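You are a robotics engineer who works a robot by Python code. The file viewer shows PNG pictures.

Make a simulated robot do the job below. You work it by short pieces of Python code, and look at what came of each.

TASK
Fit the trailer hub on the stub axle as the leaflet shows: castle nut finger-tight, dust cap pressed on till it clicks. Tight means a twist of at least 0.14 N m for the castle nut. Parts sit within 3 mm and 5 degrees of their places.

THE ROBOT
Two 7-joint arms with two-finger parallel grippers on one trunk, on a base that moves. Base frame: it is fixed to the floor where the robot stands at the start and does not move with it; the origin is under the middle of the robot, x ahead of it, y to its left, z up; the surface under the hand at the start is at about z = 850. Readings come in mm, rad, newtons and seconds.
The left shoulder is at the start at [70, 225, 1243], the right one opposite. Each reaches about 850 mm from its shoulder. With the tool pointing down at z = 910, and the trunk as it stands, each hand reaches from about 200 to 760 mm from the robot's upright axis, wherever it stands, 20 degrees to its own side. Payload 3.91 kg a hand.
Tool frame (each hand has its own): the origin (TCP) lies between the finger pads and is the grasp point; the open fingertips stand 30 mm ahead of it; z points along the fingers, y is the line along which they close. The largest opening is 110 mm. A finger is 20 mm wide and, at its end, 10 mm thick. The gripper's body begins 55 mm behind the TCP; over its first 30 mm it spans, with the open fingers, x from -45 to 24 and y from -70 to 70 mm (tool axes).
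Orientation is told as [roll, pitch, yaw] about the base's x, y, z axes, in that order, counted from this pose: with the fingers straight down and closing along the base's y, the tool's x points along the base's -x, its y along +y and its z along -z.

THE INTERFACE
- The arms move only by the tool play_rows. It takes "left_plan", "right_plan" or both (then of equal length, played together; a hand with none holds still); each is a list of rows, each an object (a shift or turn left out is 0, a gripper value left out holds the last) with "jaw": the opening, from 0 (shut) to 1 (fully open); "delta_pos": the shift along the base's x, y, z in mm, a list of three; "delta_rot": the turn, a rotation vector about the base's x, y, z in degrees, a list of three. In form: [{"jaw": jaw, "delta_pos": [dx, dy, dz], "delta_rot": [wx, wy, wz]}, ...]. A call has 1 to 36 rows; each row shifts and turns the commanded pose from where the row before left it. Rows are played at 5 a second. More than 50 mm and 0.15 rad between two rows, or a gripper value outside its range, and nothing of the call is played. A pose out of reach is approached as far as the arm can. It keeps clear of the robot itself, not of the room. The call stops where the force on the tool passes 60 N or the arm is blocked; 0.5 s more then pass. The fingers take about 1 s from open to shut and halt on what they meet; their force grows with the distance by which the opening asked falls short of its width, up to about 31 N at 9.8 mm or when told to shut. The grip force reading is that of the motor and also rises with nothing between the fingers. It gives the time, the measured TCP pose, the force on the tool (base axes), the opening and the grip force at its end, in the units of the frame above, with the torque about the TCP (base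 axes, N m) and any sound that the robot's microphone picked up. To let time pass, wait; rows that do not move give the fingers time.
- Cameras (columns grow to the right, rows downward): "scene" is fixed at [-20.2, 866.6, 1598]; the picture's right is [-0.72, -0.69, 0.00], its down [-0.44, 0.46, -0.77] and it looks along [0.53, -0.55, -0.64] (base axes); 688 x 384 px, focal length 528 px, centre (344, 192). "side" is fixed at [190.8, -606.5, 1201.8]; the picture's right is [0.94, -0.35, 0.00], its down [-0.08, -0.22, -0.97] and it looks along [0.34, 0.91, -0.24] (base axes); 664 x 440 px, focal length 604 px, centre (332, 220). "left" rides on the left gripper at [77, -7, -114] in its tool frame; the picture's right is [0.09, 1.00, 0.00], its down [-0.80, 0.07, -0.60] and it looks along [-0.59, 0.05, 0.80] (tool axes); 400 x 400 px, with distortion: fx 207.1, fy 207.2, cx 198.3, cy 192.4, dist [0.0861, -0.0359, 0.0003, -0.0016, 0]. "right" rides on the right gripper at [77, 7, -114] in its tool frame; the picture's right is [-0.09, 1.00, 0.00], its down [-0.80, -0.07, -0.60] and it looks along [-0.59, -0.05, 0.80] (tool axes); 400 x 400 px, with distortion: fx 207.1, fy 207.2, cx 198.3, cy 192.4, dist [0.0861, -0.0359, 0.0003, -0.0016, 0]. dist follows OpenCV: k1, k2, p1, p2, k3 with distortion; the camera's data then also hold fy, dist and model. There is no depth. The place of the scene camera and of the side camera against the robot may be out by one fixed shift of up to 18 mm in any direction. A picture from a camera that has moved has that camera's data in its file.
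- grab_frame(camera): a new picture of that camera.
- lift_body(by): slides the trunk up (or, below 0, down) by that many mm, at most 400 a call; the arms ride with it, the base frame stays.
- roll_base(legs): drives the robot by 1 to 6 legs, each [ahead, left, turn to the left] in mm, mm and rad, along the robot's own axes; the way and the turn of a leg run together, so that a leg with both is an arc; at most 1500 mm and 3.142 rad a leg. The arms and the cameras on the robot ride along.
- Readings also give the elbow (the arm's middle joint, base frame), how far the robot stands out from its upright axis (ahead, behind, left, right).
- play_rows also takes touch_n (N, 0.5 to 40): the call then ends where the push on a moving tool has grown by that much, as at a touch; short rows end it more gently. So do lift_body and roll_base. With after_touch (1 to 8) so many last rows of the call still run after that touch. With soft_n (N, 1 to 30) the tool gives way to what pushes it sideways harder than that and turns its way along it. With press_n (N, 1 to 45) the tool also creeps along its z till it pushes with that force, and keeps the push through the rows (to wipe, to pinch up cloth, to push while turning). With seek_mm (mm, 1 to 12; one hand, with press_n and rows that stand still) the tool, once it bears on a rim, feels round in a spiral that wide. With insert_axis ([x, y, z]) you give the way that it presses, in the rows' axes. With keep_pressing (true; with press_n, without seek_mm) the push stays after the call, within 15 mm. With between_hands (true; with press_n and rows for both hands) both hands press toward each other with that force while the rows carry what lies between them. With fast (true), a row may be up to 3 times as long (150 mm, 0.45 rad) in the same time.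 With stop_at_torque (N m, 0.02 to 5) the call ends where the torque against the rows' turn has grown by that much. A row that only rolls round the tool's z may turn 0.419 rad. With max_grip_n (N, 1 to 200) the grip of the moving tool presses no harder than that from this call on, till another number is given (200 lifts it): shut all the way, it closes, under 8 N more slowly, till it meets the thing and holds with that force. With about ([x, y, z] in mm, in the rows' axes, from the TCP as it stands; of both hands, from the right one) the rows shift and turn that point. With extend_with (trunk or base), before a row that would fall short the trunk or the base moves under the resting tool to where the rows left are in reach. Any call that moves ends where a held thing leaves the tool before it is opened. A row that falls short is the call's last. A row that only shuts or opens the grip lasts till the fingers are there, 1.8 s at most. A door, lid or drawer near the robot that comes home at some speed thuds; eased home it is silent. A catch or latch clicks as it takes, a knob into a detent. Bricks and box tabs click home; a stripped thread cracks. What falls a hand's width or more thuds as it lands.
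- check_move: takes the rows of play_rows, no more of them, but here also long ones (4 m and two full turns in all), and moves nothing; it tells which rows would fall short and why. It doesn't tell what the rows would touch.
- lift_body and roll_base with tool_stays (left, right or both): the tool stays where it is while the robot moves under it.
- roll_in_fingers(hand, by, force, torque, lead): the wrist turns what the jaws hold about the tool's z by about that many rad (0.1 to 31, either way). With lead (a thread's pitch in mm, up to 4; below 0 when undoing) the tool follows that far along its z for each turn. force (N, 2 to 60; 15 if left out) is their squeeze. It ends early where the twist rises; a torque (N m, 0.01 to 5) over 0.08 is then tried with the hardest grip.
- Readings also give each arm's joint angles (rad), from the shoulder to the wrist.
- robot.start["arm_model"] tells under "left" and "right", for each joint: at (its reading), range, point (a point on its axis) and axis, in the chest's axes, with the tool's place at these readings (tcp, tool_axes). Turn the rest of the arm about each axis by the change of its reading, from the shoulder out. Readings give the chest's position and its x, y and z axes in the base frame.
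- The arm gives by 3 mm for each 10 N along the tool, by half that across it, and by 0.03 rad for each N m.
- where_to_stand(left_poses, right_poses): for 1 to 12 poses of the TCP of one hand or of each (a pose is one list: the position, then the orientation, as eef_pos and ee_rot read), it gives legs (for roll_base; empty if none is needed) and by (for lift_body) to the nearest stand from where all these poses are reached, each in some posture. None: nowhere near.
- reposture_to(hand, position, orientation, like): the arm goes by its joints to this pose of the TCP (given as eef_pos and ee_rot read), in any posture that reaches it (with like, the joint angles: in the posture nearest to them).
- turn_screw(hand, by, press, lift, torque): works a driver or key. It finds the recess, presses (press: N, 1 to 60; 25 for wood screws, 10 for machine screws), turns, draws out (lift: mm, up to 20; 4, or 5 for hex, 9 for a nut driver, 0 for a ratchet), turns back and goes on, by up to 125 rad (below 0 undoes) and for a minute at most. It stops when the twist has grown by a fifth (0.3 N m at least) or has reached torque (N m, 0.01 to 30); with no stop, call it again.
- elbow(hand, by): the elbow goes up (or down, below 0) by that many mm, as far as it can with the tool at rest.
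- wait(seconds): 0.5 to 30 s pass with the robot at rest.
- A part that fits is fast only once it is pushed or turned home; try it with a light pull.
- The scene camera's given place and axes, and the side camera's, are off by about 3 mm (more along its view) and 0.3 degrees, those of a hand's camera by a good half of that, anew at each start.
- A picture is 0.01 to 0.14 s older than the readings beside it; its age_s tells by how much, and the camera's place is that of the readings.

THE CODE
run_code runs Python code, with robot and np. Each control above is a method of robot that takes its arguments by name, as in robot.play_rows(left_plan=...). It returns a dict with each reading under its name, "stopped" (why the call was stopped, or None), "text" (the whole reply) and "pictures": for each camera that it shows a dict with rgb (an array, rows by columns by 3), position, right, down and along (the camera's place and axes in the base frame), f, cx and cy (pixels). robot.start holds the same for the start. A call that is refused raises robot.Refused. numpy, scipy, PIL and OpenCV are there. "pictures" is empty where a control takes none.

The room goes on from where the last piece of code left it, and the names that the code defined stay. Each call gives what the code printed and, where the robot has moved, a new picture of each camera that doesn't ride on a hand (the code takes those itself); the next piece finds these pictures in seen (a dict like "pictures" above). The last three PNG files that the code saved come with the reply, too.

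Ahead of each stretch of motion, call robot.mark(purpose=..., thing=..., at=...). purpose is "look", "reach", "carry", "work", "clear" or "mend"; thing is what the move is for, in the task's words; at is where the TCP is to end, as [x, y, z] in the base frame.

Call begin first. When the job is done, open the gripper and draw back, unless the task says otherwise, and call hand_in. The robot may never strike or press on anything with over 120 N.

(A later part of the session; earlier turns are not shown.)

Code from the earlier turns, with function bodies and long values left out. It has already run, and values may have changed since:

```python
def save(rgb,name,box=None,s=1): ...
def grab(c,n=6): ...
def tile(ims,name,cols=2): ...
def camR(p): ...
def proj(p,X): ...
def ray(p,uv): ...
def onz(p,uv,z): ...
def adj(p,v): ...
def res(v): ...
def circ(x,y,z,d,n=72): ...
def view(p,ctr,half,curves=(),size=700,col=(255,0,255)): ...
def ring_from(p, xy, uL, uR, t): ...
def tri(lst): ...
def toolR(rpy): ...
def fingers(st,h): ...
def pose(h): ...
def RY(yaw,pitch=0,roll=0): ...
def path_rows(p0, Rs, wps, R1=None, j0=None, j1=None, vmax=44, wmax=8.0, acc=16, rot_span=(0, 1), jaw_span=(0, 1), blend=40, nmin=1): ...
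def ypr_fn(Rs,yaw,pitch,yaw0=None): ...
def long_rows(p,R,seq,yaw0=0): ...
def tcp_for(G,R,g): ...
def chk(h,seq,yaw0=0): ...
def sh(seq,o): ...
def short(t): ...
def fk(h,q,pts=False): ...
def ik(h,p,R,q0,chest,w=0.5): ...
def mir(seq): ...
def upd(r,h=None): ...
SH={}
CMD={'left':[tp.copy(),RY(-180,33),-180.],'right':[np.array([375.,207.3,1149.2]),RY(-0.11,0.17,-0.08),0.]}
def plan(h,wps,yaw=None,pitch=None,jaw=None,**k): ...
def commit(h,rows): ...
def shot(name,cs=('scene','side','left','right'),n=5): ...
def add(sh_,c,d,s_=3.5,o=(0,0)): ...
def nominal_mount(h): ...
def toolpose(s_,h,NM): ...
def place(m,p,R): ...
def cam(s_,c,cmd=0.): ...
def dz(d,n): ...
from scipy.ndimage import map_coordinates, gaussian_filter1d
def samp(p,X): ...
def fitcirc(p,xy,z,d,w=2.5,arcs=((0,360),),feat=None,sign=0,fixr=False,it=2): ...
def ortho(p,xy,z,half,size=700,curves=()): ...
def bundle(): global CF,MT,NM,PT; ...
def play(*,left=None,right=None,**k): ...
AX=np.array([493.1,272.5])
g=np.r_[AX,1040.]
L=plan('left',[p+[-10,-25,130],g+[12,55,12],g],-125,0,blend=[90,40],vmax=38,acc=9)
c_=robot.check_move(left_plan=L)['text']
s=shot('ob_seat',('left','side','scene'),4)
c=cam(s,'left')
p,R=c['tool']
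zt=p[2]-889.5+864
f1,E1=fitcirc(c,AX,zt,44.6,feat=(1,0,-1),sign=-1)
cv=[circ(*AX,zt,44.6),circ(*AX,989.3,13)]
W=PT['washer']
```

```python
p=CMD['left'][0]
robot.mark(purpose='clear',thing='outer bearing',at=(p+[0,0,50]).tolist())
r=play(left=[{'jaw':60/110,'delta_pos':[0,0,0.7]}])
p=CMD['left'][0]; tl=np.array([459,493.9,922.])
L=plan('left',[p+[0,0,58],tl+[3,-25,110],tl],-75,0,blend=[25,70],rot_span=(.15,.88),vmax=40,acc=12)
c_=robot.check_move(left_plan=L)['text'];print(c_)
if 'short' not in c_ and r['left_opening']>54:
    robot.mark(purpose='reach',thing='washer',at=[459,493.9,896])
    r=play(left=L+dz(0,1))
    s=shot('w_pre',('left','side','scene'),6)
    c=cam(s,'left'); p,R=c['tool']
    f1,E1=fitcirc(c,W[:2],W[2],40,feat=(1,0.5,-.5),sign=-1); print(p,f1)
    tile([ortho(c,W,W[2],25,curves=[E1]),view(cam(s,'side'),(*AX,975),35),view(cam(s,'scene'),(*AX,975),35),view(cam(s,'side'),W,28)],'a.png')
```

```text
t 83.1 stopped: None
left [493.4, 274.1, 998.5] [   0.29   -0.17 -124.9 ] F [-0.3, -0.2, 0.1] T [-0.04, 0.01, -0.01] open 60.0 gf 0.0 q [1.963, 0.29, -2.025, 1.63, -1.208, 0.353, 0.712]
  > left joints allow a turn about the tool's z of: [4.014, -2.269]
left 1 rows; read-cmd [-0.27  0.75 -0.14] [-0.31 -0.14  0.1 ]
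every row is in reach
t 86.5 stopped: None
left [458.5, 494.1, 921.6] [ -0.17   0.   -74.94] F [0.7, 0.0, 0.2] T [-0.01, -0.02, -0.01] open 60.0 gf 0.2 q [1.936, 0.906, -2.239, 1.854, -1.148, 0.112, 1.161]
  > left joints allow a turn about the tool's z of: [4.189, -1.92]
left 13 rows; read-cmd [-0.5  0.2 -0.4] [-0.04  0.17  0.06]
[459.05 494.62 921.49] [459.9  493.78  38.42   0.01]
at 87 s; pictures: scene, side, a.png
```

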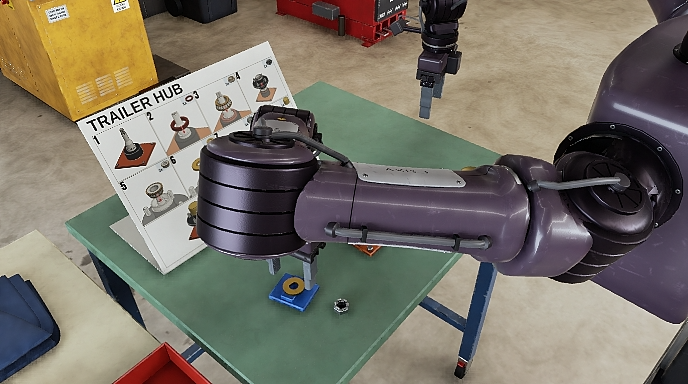

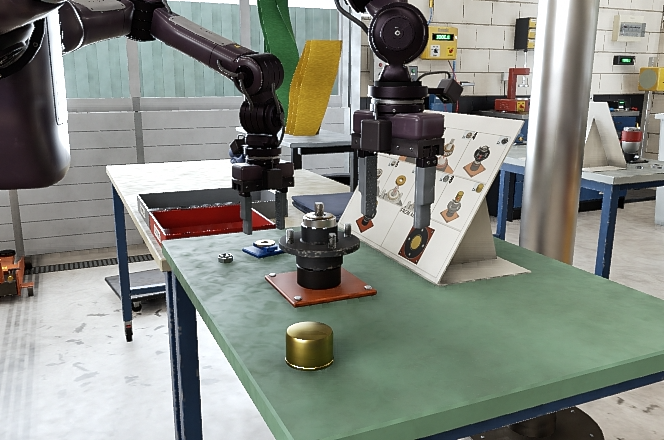

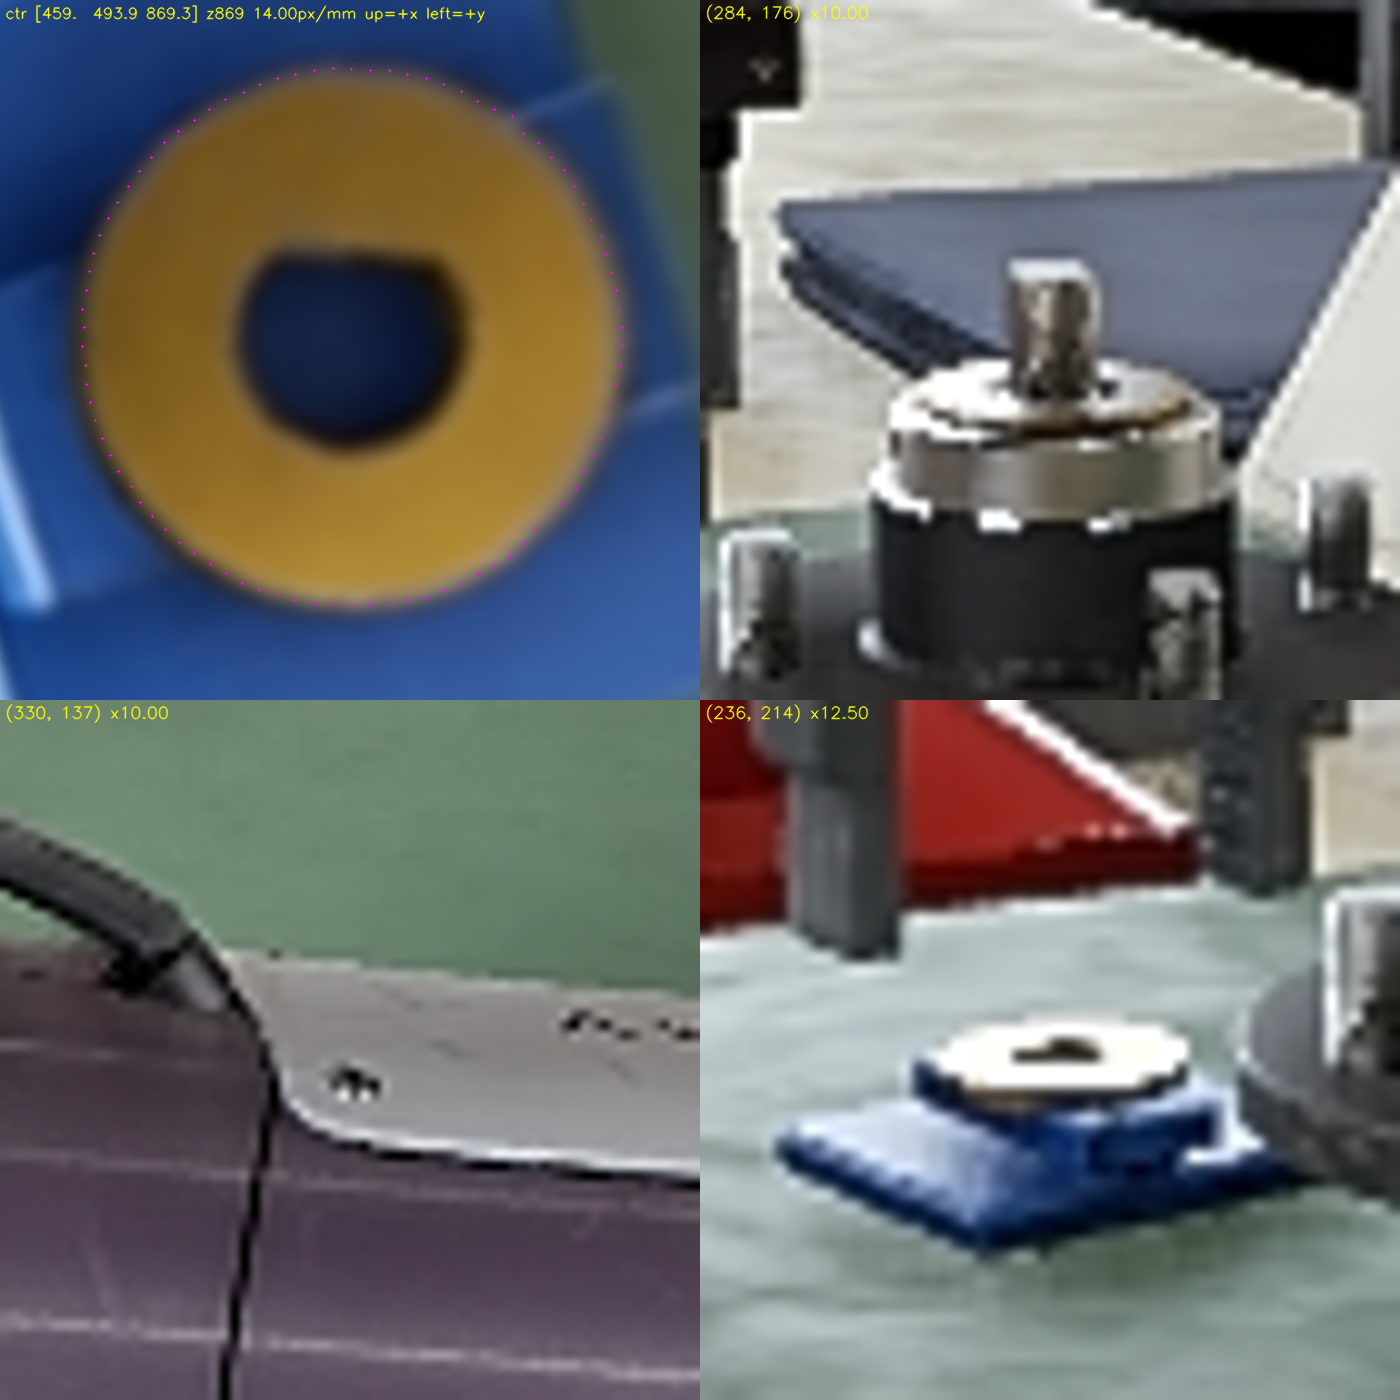

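```python
CMD['left'][0]=np.array([459.0,494.3,921.7])
robot.mark(purpose='reach',thing='washer',at=[459.7,494.0,895.6])
r=play(left=plan('left',[(459.7,494.0,895.6)],vmax=10,acc=6)+[{'jaw':0}],max_grip_n=22)
s=shot('w_grip',('left','side'),6)
c=cam(s,'left'); p,R=c['tool']
def fitflat(c,xy,z,az,dist=6.2,half=4,feat=(1,.5,-.5),sign=1,w=1.5):
    for _ in range(2):
        n=np.array([np.cos(np.radians(az)),np.sin(np.radians(az))]); t_=np.array([-n[1],n[0]]); u=np.linspace(-half,half,21); v=np.linspace(-w,w,121)
        XY=np.array(xy)+u[:,None,None]*t_+(dist+v)[None,:,None]*n
        V=samp(c,np.c_[XY.reshape(-1,2),np.full(21*121,z)]).reshape(21,121,3)@np.array(feat,float)
        e=v[(sign*gaussian_filter1d(V,6,axis=1,order=1)).argmax(1)]; k,b=np.polyfit(u,e,1); az-=np.degrees(np.arctan(k)); dist+=b
    return az,dist
for nm in ('w_pre','w_grip'):
    cc=cam(SH[nm],'left'); f1,E1=fitcirc(cc,W[:2],870,38.4,w=1.5,feat=(1,0.5,-.5),sign=-1); f2,E2=fitcirc(cc,f1[:2],870,16.5,w=1.5,arcs=((50,300),),feat=(1,0.5,-.5),sign=1)
    print(nm,cc['tool'][0],f1,f2,fitflat(cc,f1[:2],870,-4))
for nm,h in (('seal_low','left'),('seal_seat','left'),('seal_seat2','left'),('ib_seat','right')):
    cc=cam(SH[nm],h); f3,_=fitcirc(cc,AX,989.3,13,w=.8,arcs=((-60,60),(100,150),(210,260))); print(nm,f3,fitflat(cc,f3[:2],989.3,183,6,1.8,(1,1,1),-1,.6))
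tile([ortho(c,W,870,25,curves=[E1,E2]),view(cam(s,'side'),W,28)],'a.png')
```

```text
t 89.2 stopped: None
left [459.1, 493.3, 896.1] [  0.     0.23 -75.  ] F [0.8, 0.9, 1.5] T [-0.01, -0.03, 0.0] open 37.2 gf 14.5 q [1.824, 0.906, -2.182, 1.817, -1.138, 0.051, 1.14]
  > left joints allow a turn about the tool's z of: [4.189, -1.92]
left 5 rows; read-cmd [-0.6 -0.7  0.5] [ 0.22  0.06 -0.  ]
w_pre [459.05 494.62 921.49] [459.79 494.09  38.26   0.06] [459.82 494.1   16.35   0.06] (np.float64(-2.5445414282021264), np.float64(5.965476190476191))
w_grip [458.53 493.23 896.27] [458.58 493.45  38.34   0.13] [458.71 493.42  16.46   0.06] (np.float64(-6.6118150925738775), np.float64(6.185714285714287))
seal_low [493.66 272.69  13.18   0.09] (np.float64(183.71510737437393), np.float64(6.088571428571428))
seal_seat [493.26 272.52  14.18   0.14] (np.float64(180.17875292900143), np.float64(6.8742857142857146))
seal_seat2 [492.84 272.99  13.11   0.05] (np.float64(183.87217948834484), np.float64(6.145238095238096))
ib_seat [492.74 272.64  14.5    0.19] (np.float64(184.25659456417756), np.float64(6.6223809523809525))
at 89 s; pictures: scene, side, a.png
```

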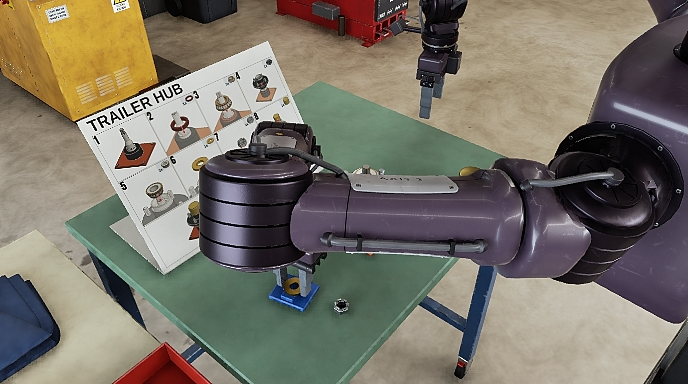

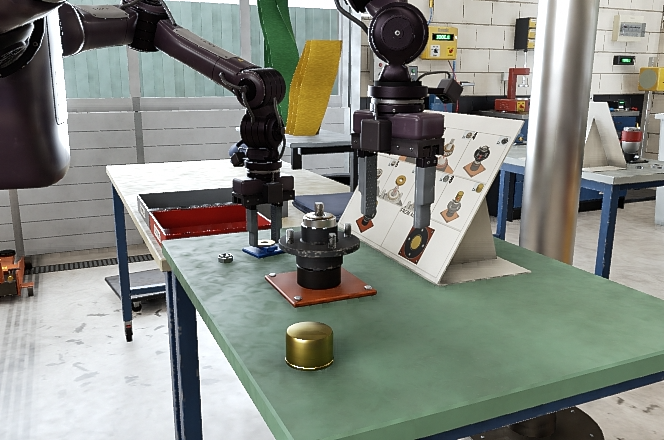

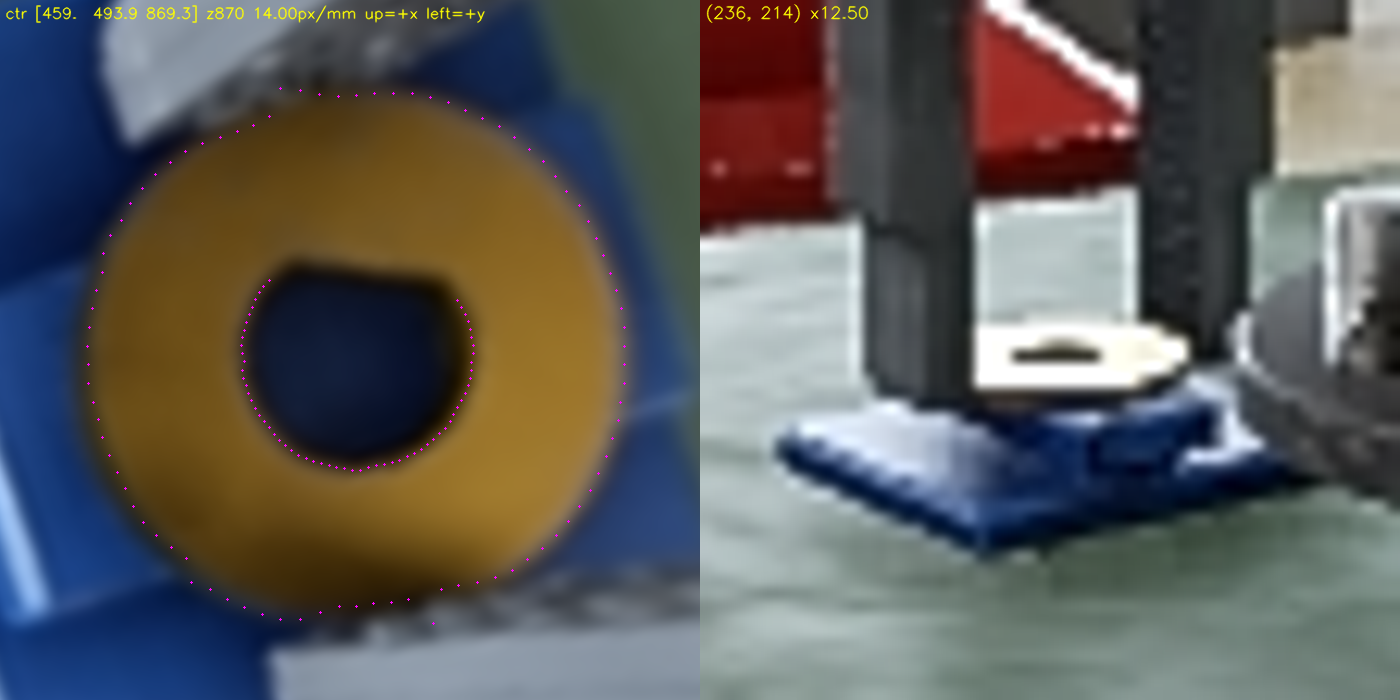

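```python
p=CMD['left'][0]; g=np.r_[AX+[0.3,0.3],1027.]
L=plan('left',[p+[0,-10,130],g+[-5,35,22],g],-244.8,0,blend=[80,30],vmax=36,acc=12,rot_span=(.04,.92))
c_=robot.check_move(left_plan=L)['text'];print(c_,len(L))
if 'short' not in c_:
    robot.mark(purpose='carry',thing='washer',at=g.tolist())
    r=play(left=L+dz(0,1))
    s=shot('w_over',('left','side','scene'),6)
    c=cam(s,'left'); p,R=c['tool']; zt=p[2]-26.2
    f1,E1=fitcirc(c,p[:2],zt,38.4,w=2,feat=(1,0.3,-1.3),sign=-1); f2,E2=fitcirc(c,f1[:2],zt,16.5,w=1.5,arcs=((-125,125),),feat=(1,0.3,-1.3),sign=1)
    print(p,f1,f2,fitflat(c,f1[:2],zt,183,feat=(1,0.3,-1.3)))
    cv=[circ(*AX,zt,38.4),circ(*AX,989.3,13),circ(*AX,965.3,52)]
    tile([view(c,(*AX,990),55,cv),view(cam(s,'side'),(*AX,990),28,cv),view(cam(s,'scene'),(*AX,990),28,cv),ortho(c,AX,zt,25,curves=[E1,E2])],'a.png')
```

```text
every row is in reach 25
t 95.2 stopped: None
left [494.7, 272.2, 1027.6] [  0.17   0.17 115.22] F [0.4, -0.9, 0.2] T [0.01, -0.01, 0.03] open 37.1 gf 18.0 q [2.122, 0.246, -2.14, 1.662, -1.098, 0.49, -1.319]
  > left joints allow a turn about the tool's z of: [1.92, -4.363]
left 26 rows; read-cmd [ 1.3 -0.6  0.6] [-0.23  0.08  0.02]
[ 494.92  272.11 1027.89] [494.82 271.43  37.59   0.17] [495.19 271.53  15.97   0.18] (np.float64(184.16250585335297), np.float64(5.253571428571429))
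at 95 s; pictures: scene, side, a.png
```

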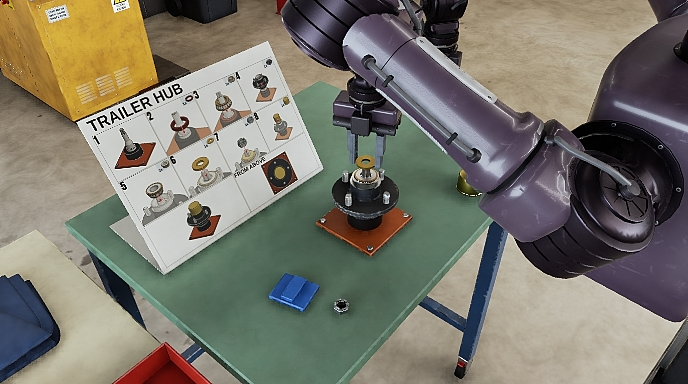

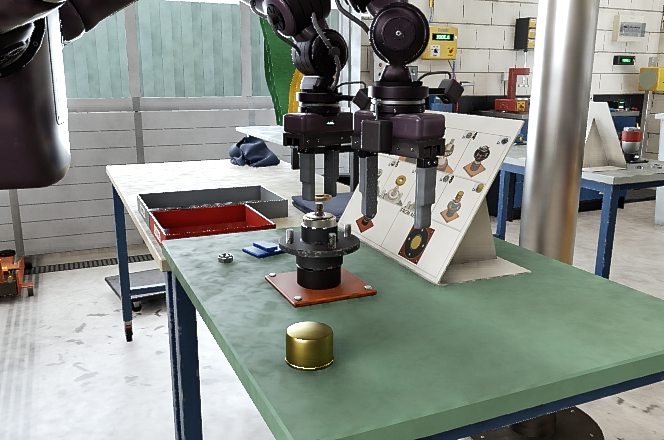

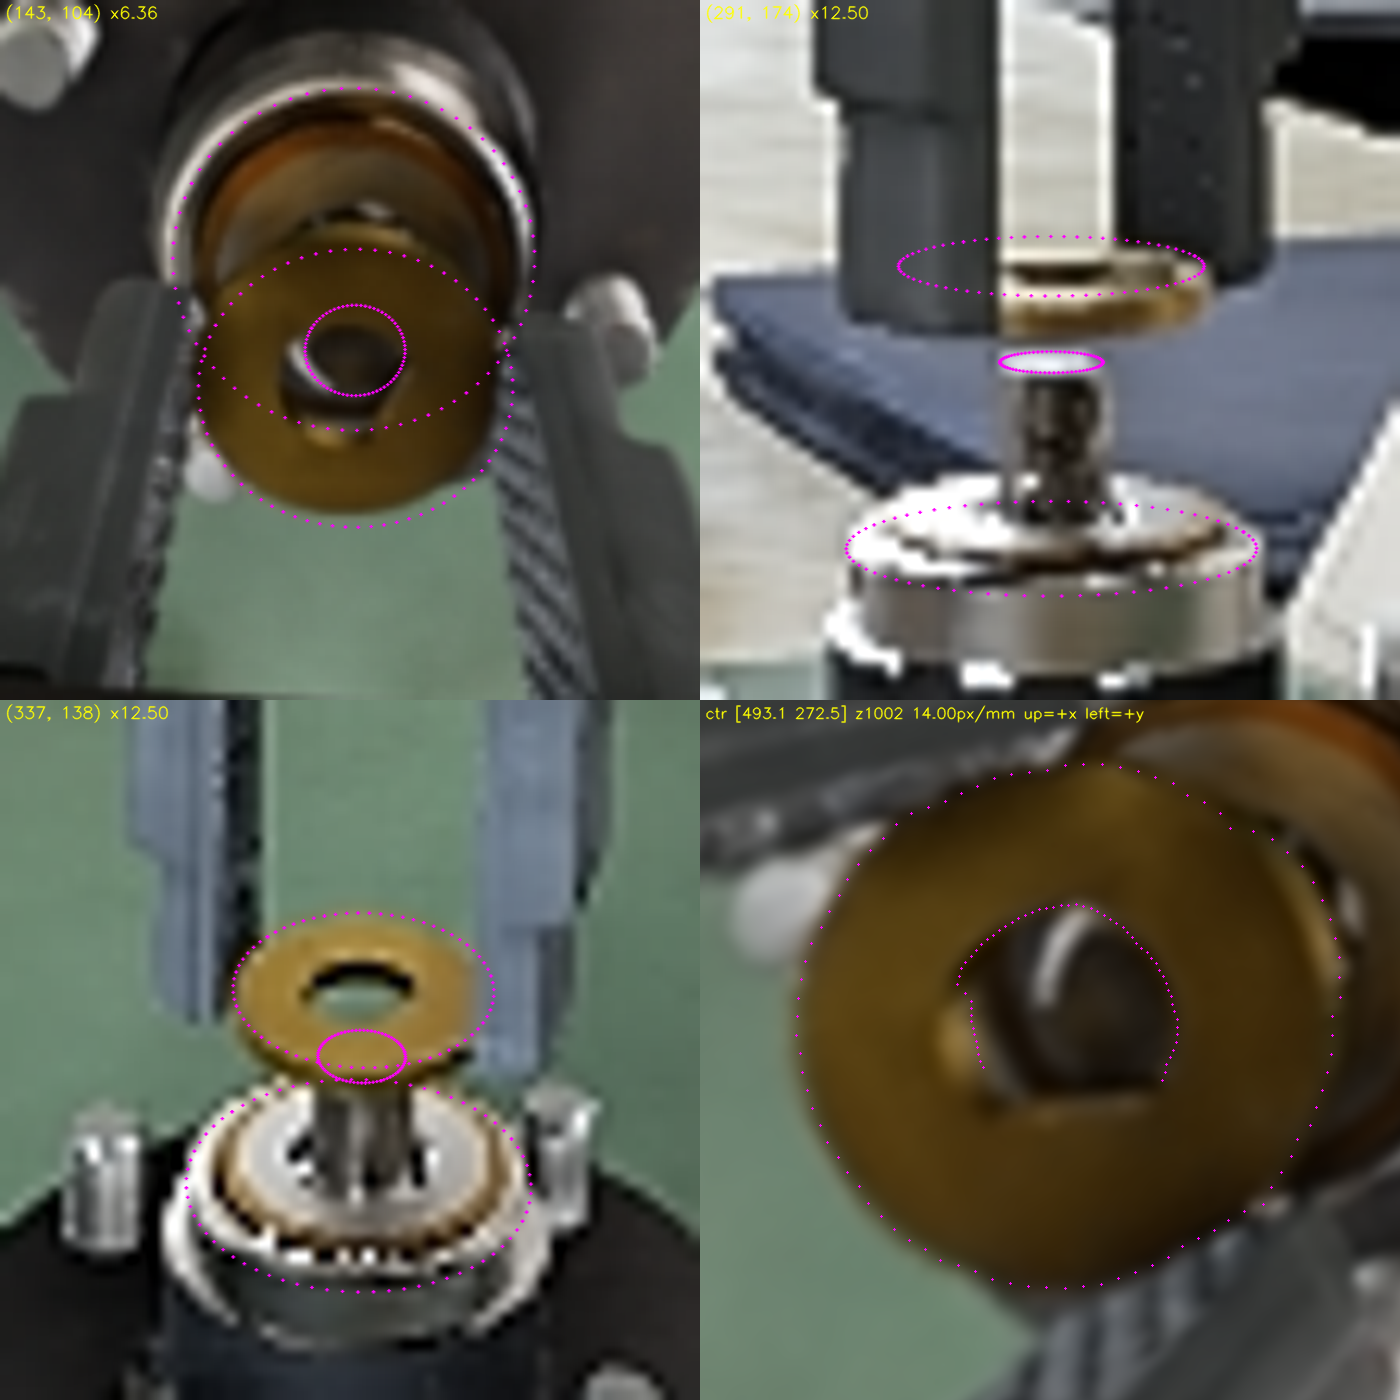

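```python
robot.mark(purpose='carry',thing='washer',at=[493.2,272.8,1000])
r=play(left=[{'delta_pos':[-0.9,0.25,-2.5]}]+dz(-1.5,7)+dz(-2,10),touch_n=4,soft_n=1.5)
s=shot('w_seat',('left','side','scene'),6)
c=cam(s,'left'); p,R=c['tool']; zt=p[2]-26.2; print(p)
tile([view(c,(*AX,zt),55),view(cam(s,'side'),(*AX,980),28),view(cam(s,'scene'),(*AX,980),28),ortho(c,AX,zt,25)],'a.png')
```

```text
t 99.0 stopped: stopped in row 17 (left hand): the force on the tool changed by as much as was asked; the commanded pose now lies on the row's line, as far along as the tool got
left [492.5, 273.4, 1001.3] [  0.17   0.06 115.22] F [0.1, -0.4, 0.4] T [0.01, 0.01, -0.02] open 37.1 gf 18.4 q [2.07, 0.243, -2.157, 1.66, -1.07, 0.44, -1.311]
  > left joints allow a turn about the tool's z of: [1.92, -4.363]
  > stopped in row 17 (left hand): the force on the tool changed by as much as was asked; the commanded pose now lies on the row's line, as far along as the tool got
left 18 rows; read-cmd [-0.    0.35  7.3 ] [-0.13  0.13  0.02]
[ 492.79  273.55 1001.53]
at 99 s; pictures: scene, side, a.png
```

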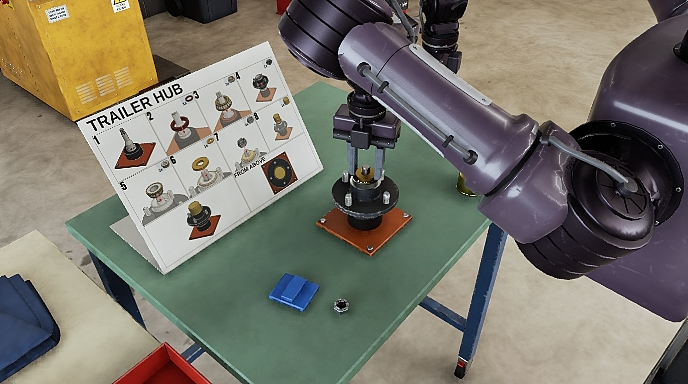

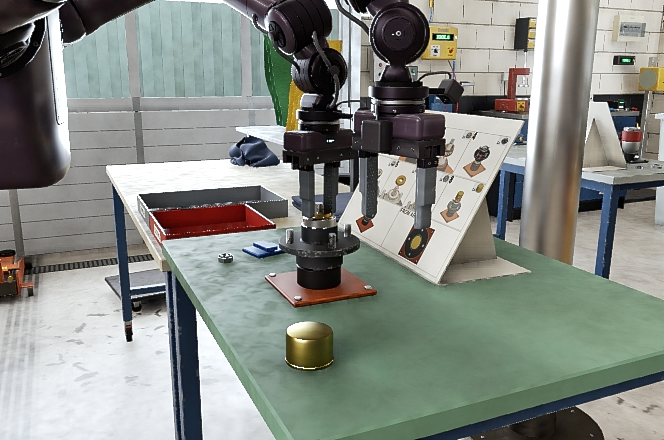

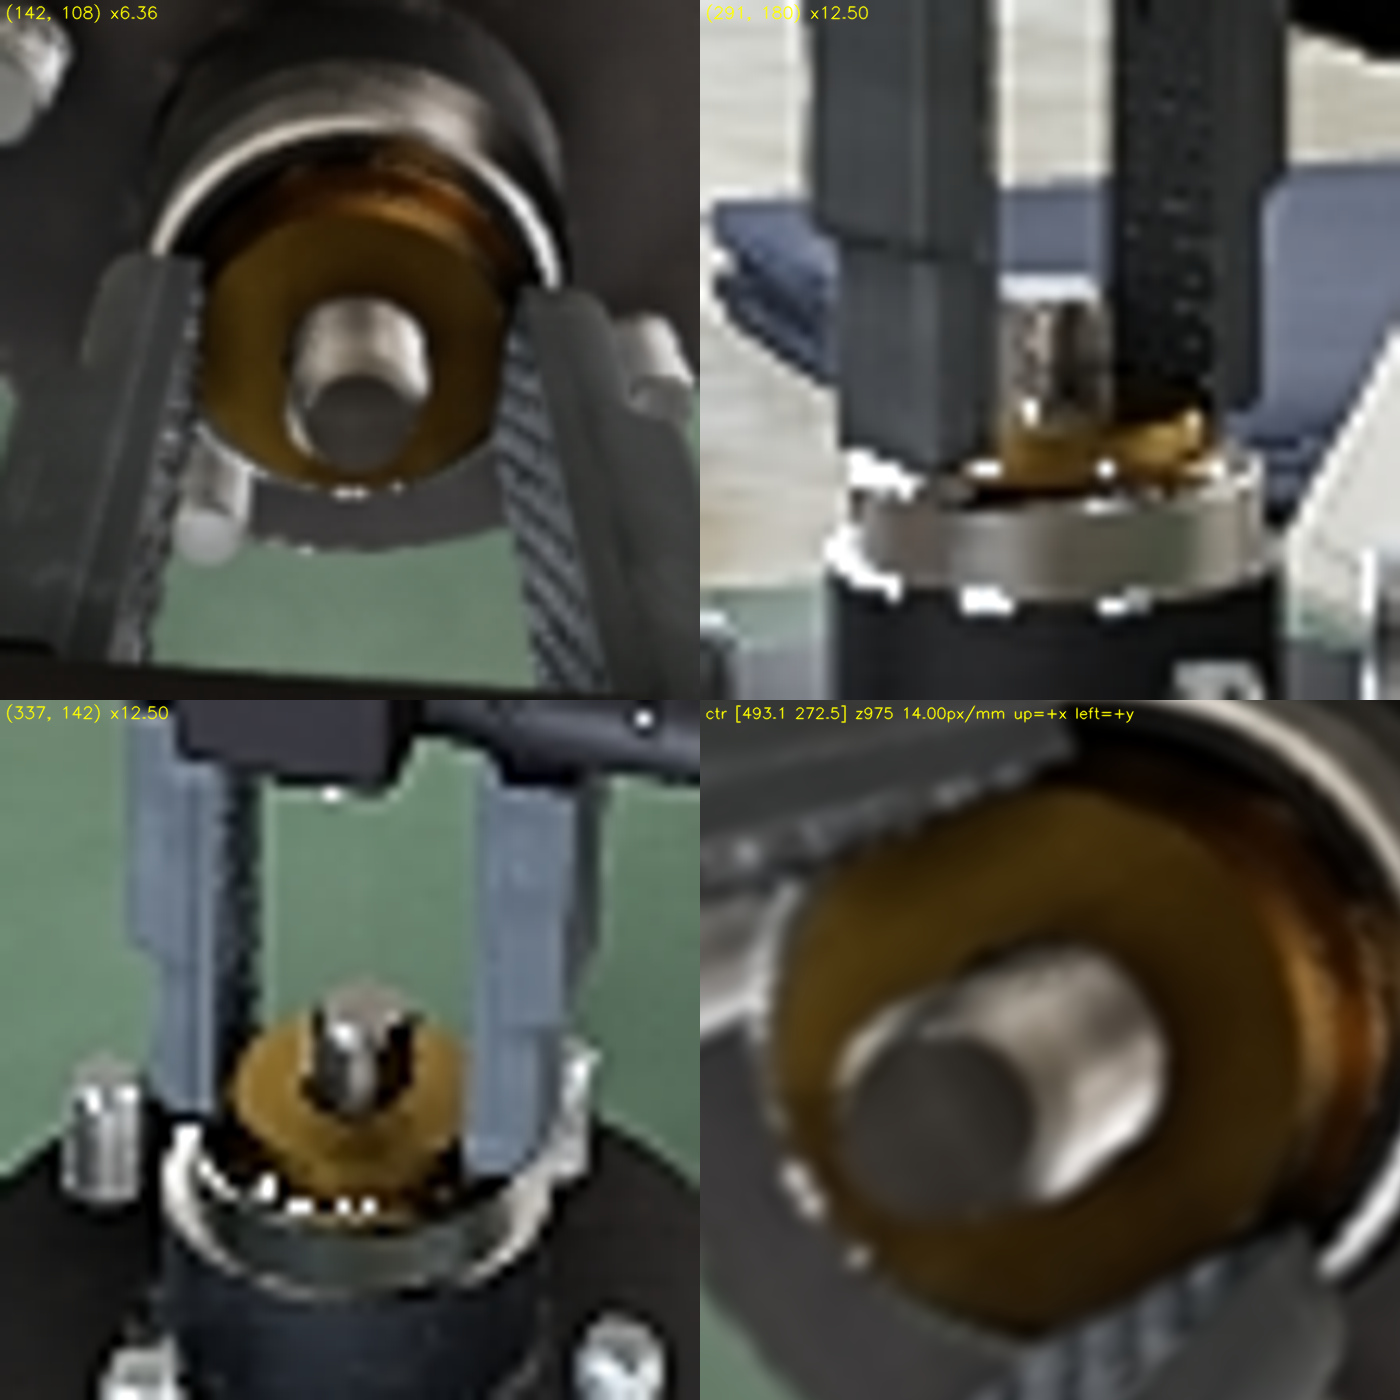

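```python
CMD['left'][0]=c['tool'][0].copy()
N=PT['nut']
tile([ortho(cam(SH['start'],'scene'),N,N[2]-2,25),ortho(cam(SH['start'],'left'),N,N[2]-2,25),ortho(cam(SH['w_pre'],'left'),N,N[2]-2,25),view(cam(SH['start'],'side'),N,14,[circ(N[0],N[1],849,27.7,7),circ(N[0],N[1],858,27.7),circ(N[0],N[1],863,22)])],'a.png')
```

```text
at 99 s; pictures: a.png
```

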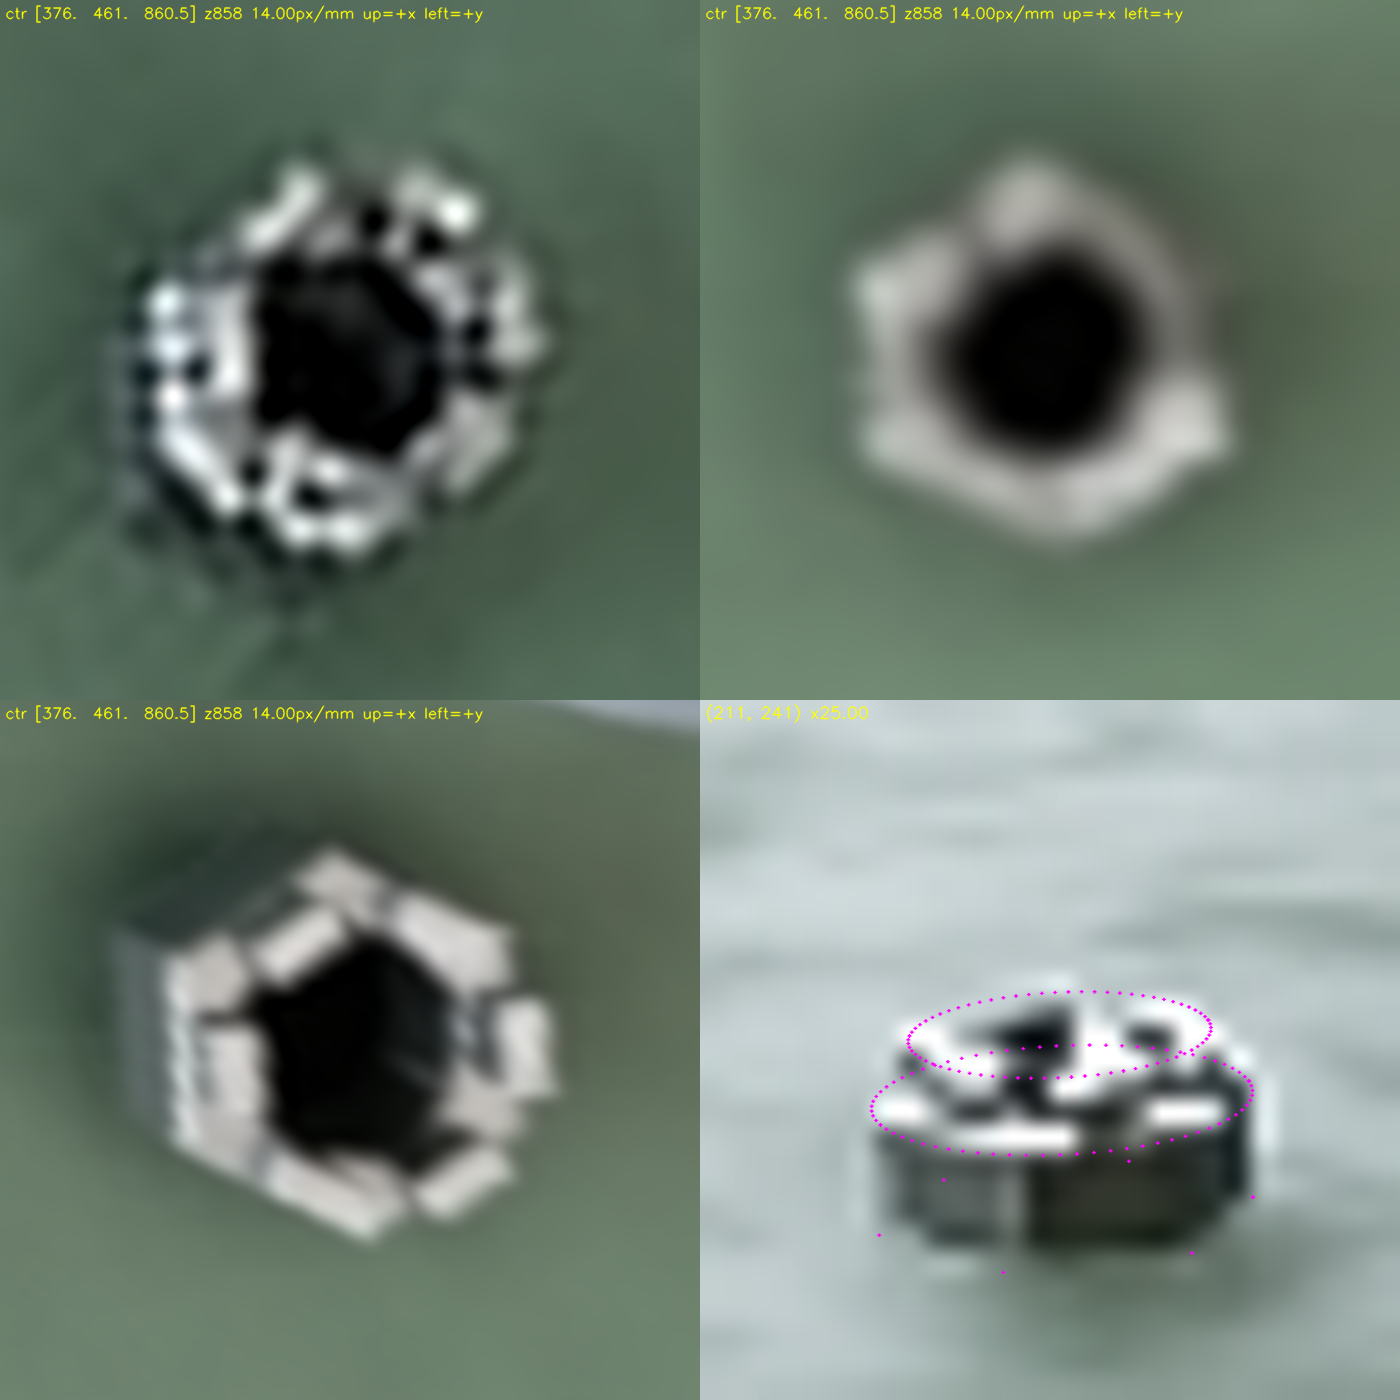

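```python
p=CMD['left'][0]
robot.mark(purpose='clear',thing='washer',at=(p+[0,0,50]).tolist())
r=play(left=[{'jaw':48/110,'delta_pos':[0,0,0.5]}])
p=CMD['left'][0]; tl=np.array([376.2,461.0,905.])
L=plan('left',[p+[0,0,55],tl+[12,-20,120],tl],-175,0,blend=[25,70],rot_span=(.13,.88),vmax=40,acc=12)
c_=robot.check_move(left_plan=L)['text'];print(c_)
if 'short' not in c_ and r['left_opening']>44:
    robot.mark(purpose='reach',thing='castle nut',at=[376.2,461,881.5])
    r=play(left=L+dz(0,1))
    s=shot('n_pre',('left','side','scene'),6)
    c=cam(s,'left'); p,R=c['tool']; print(p)
    def hexa(x,y,z,a,af=24):
        t=np.radians(a+60*np.arange(7)); V=np.stack([x+af/3**.5*np.cos(t),y+af/3**.5*np.sin(t),z+0*t],1); return np.concatenate([np.linspace(V[i],V[i+1],9) for i in range(6)])
    tile([ortho(c,N,858,25,curves=[hexa(376.2,461,858,5)]),view(cam(s,'side'),(*AX,980),28),view(cam(s,'scene'),(*AX,975),35),view(cam(s,'side'),N,28)],'a.png')
```

```text
t 99.7 stopped: None
left [492.4, 273.6, 1001.7] [  0.17   0.06 115.22] F [0.5, 0.3, -0.3] T [-0.01, 0.04, 0.0] open 47.8 gf 0.0 q [2.07, 0.241, -2.157, 1.66, -1.07, 0.442, -1.312]
  > left joints allow a turn about the tool's z of: [1.92, -4.363]
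left 1 rows; read-cmd [-0.39  0.05 -0.33] [-0.13  0.13  0.02]
every row is in reach
t 103.6 stopped: None
left [377.0, 458.2, 903.4] [   0.      0.11 -175.33] F [0.2, -0.2, -1.3] T [-0.04, 0.04, 0.03] open 47.8 gf 0.1 q [1.871, 0.99, -2.211, 2.149, -1.154, -0.073, -0.394]
  > left joints allow a turn about the tool's z of: [2.618, -3.316]
left 15 rows; read-cmd [ 0.8 -2.8 -1.6] [ 0.01 -0.11 -0.33]
[375.9  459.54 903.64]
at 104 s; pictures: scene, side, a.png
```

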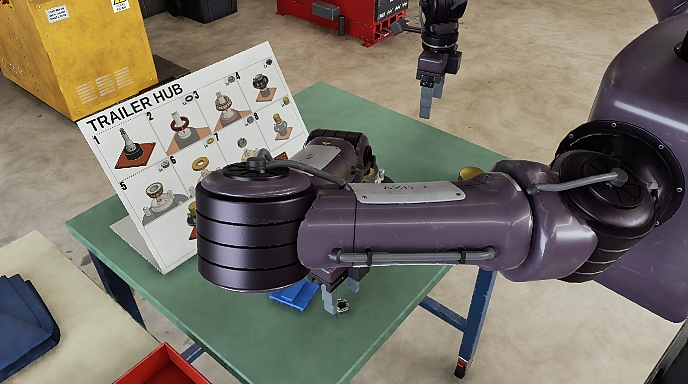

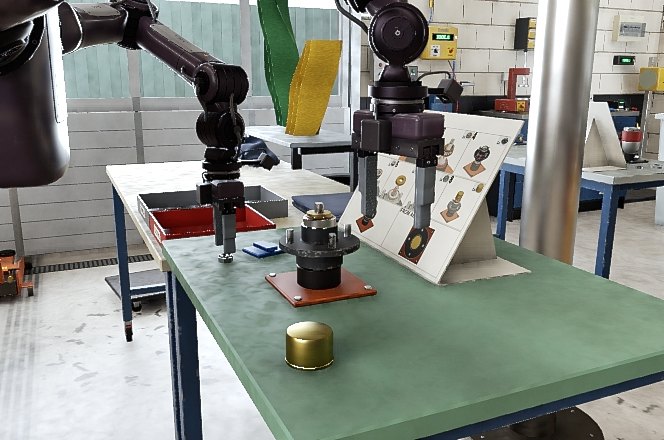

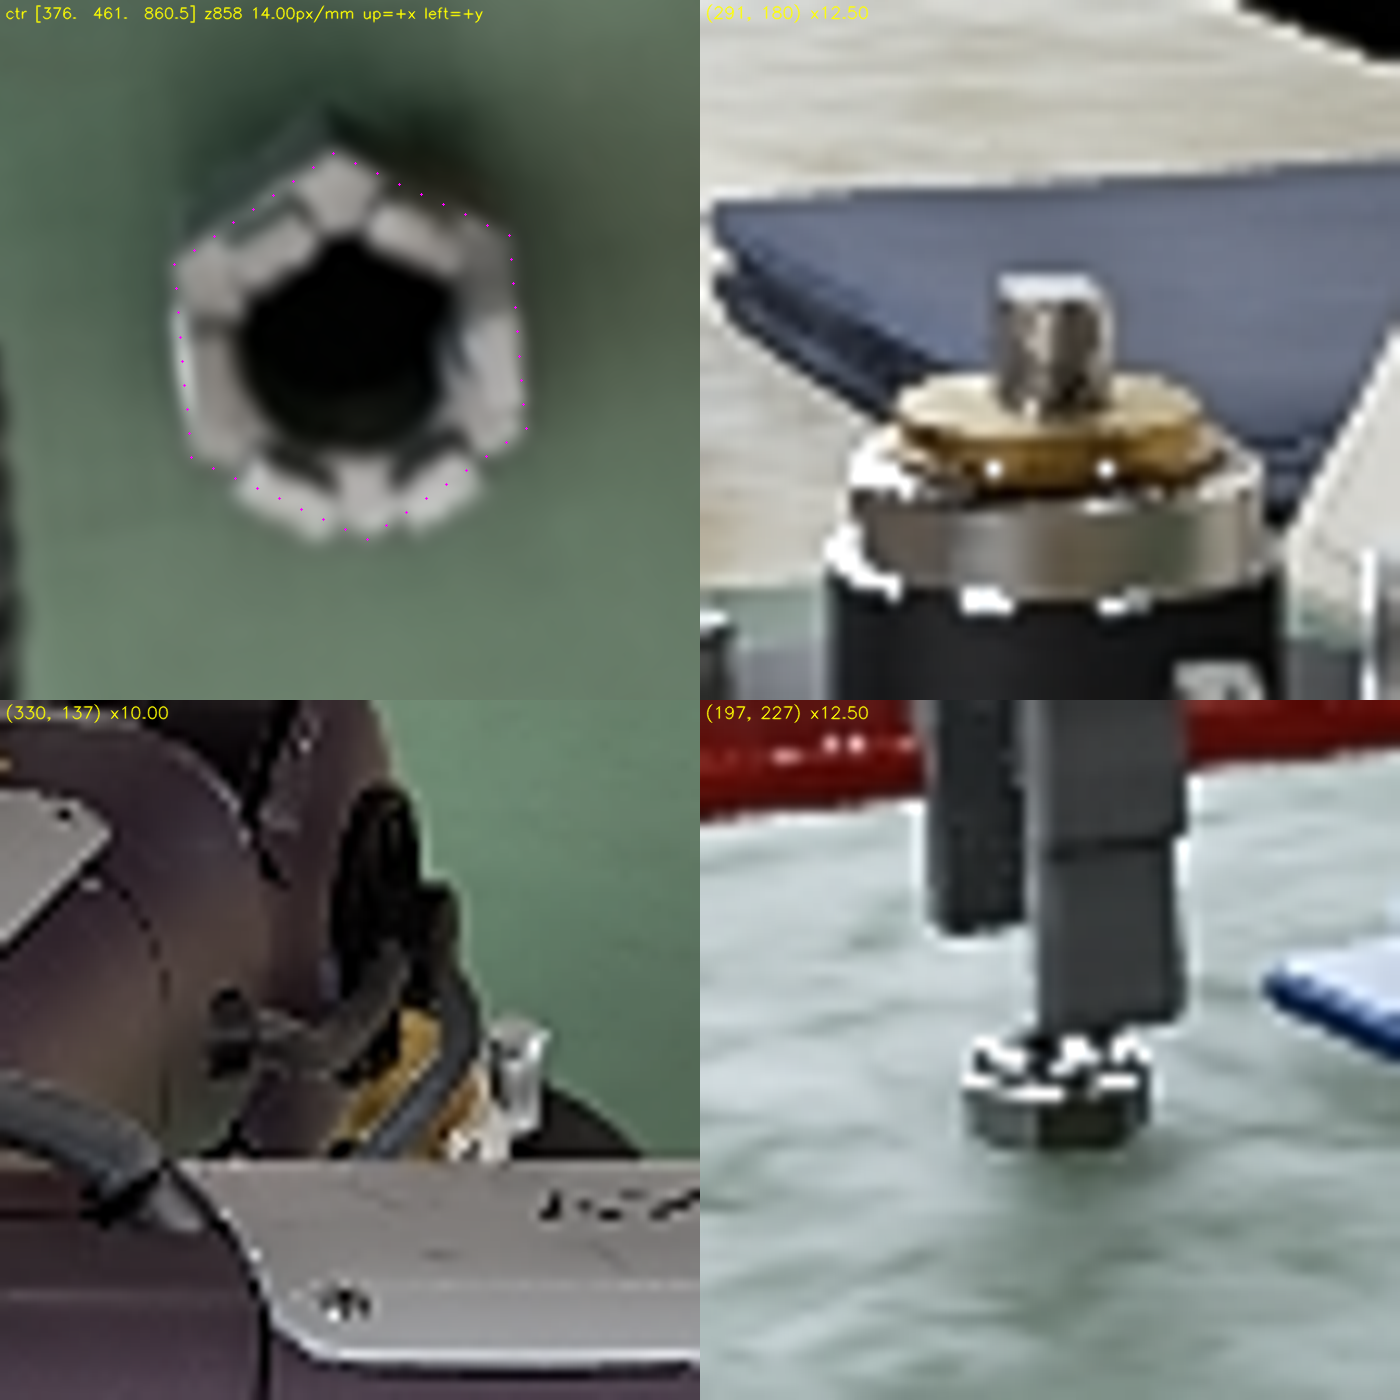

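```python
CMD['left'][0]=np.array([376.0,460.2,904.2])
r=play(left=plan('left',[(376.2,461.7,881.6)],vmax=10,acc=6)+[{'jaw':0}],max_grip_n=200)
s=shot('n_grip',('left','side'),6)
c=cam(s,'left'); p,R=c['tool']; print(p)
tile([ortho(c,p[:2],858,25,curves=[hexa(p[0],p[1],858,5)]),view(cam(s,'side'),N,28)],'a.png')
```

```text
t 105.8 stopped: None
left [376.3, 462.0, 881.8] [   0.11    0.   -174.92] F [-0.1, -1.1, 2.6] T [0.02, 0.02, -0.01] open 23.1 gf 30.4 q [1.772, 0.998, -2.169, 2.11, -1.141, -0.122, -0.428]
  > left joints allow a turn about the tool's z of: [2.618, -3.491]
left 5 rows; read-cmd [0.1 0.3 0.2] [-0.11 -0.01  0.08]
[376.14 461.62 881.75]
at 106 s; pictures: scene, side, a.png
```

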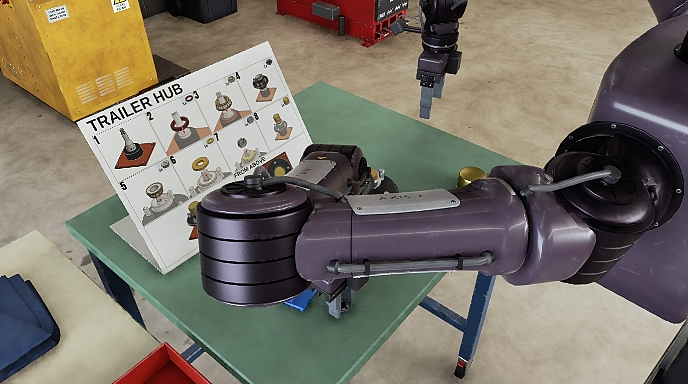

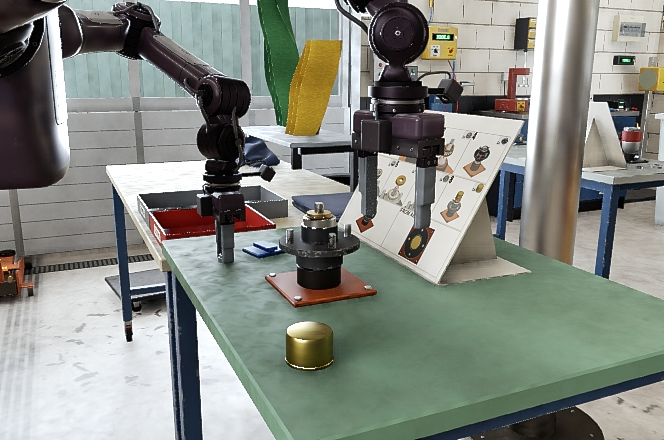

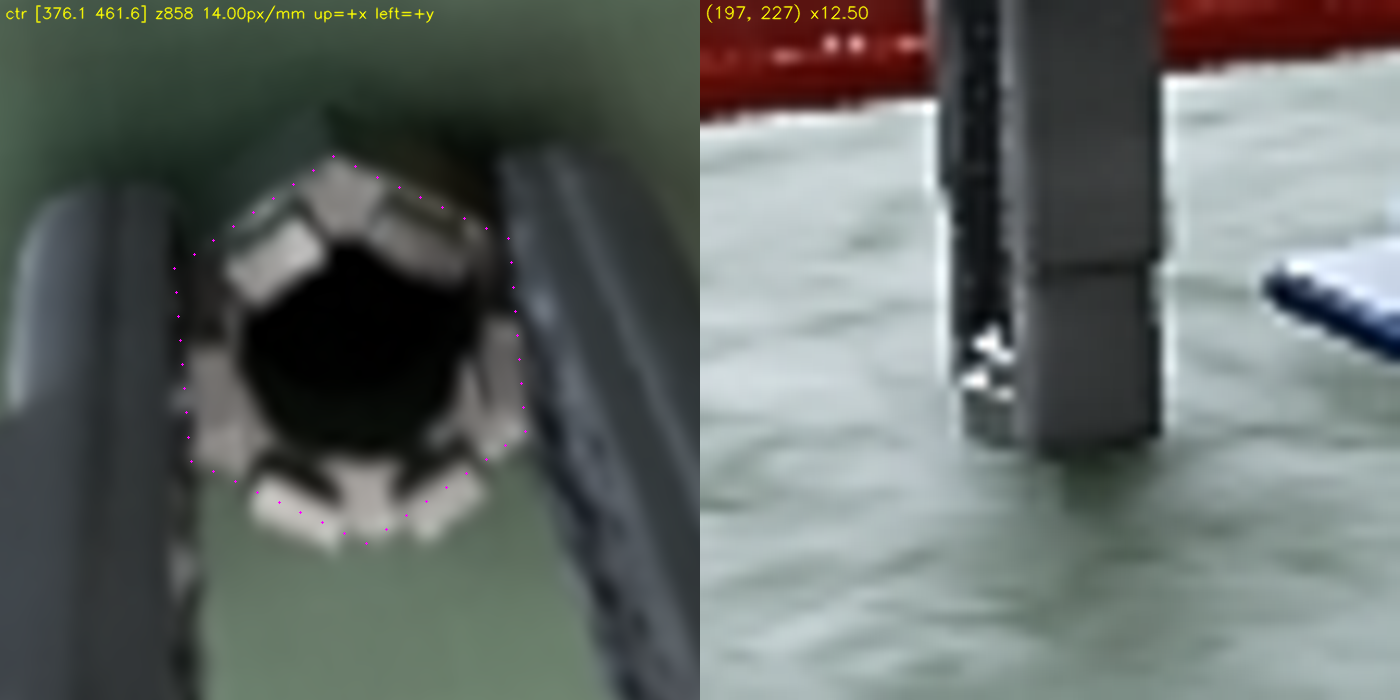

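```python
p=CMD['left'][0]; g=np.array([493.1,272.9,1029.])
L=plan('left',[p+[8,-10,140],g+[-22,35,22],g],-20,0,blend=[80,30],vmax=36,acc=12,rot_span=(.1,.95))
c_=robot.check_move(left_plan=L)['text'];print(c_,len(L))
if 'short' not in c_:
    robot.mark(purpose='carry',thing='castle nut',at=g.tolist())
    r=play(left=L+dz(0,1))
    s=shot('n_over',('left','side','scene'),6)
    c=cam(s,'left'); p,R=c['tool']; zt=p[2]-23.7; print(p)
    f1,E1=fitcirc(c,AX,974,38.3,w=2,arcs=((100,220),),feat=(1,0.3,-1.3),sign=-1,fixr=True); print(f1)
    cv=[hexa(*AX,zt,-20),circ(*AX,989.3,13),circ(*AX,965.3,52)]
    tile([view(c,(*AX,990),55,cv),view(cam(s,'side'),(*AX,990),28,cv+fingers(r,'left')),view(cam(s,'scene'),(*AX,990),28,cv),ortho(c,AX,974,30,curves=[E1])],'a.png')
```

```text
every row is in reach 24
t 111.5 stopped: None
left [492.1, 272.3, 1030.2] [ -0.17   0.11 -20.23] F [-0.2, -0.2, -0.8] T [-0.01, -0.02, -0.02] open 23.1 gf 30.9 q [2.019, 0.298, -1.993, 1.635, -1.257, 0.407, 2.532]
  > left joints allow a turn about the tool's z of: [5.76, -0.524]
left 25 rows; read-cmd [-1.  -0.6  1.2] [-0.12  0.17 -0.23]
[ 492.58  272.84 1030.42]
[491.17 273.53  38.3    1.22]
at 112 s; pictures: scene, side, a.png
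```

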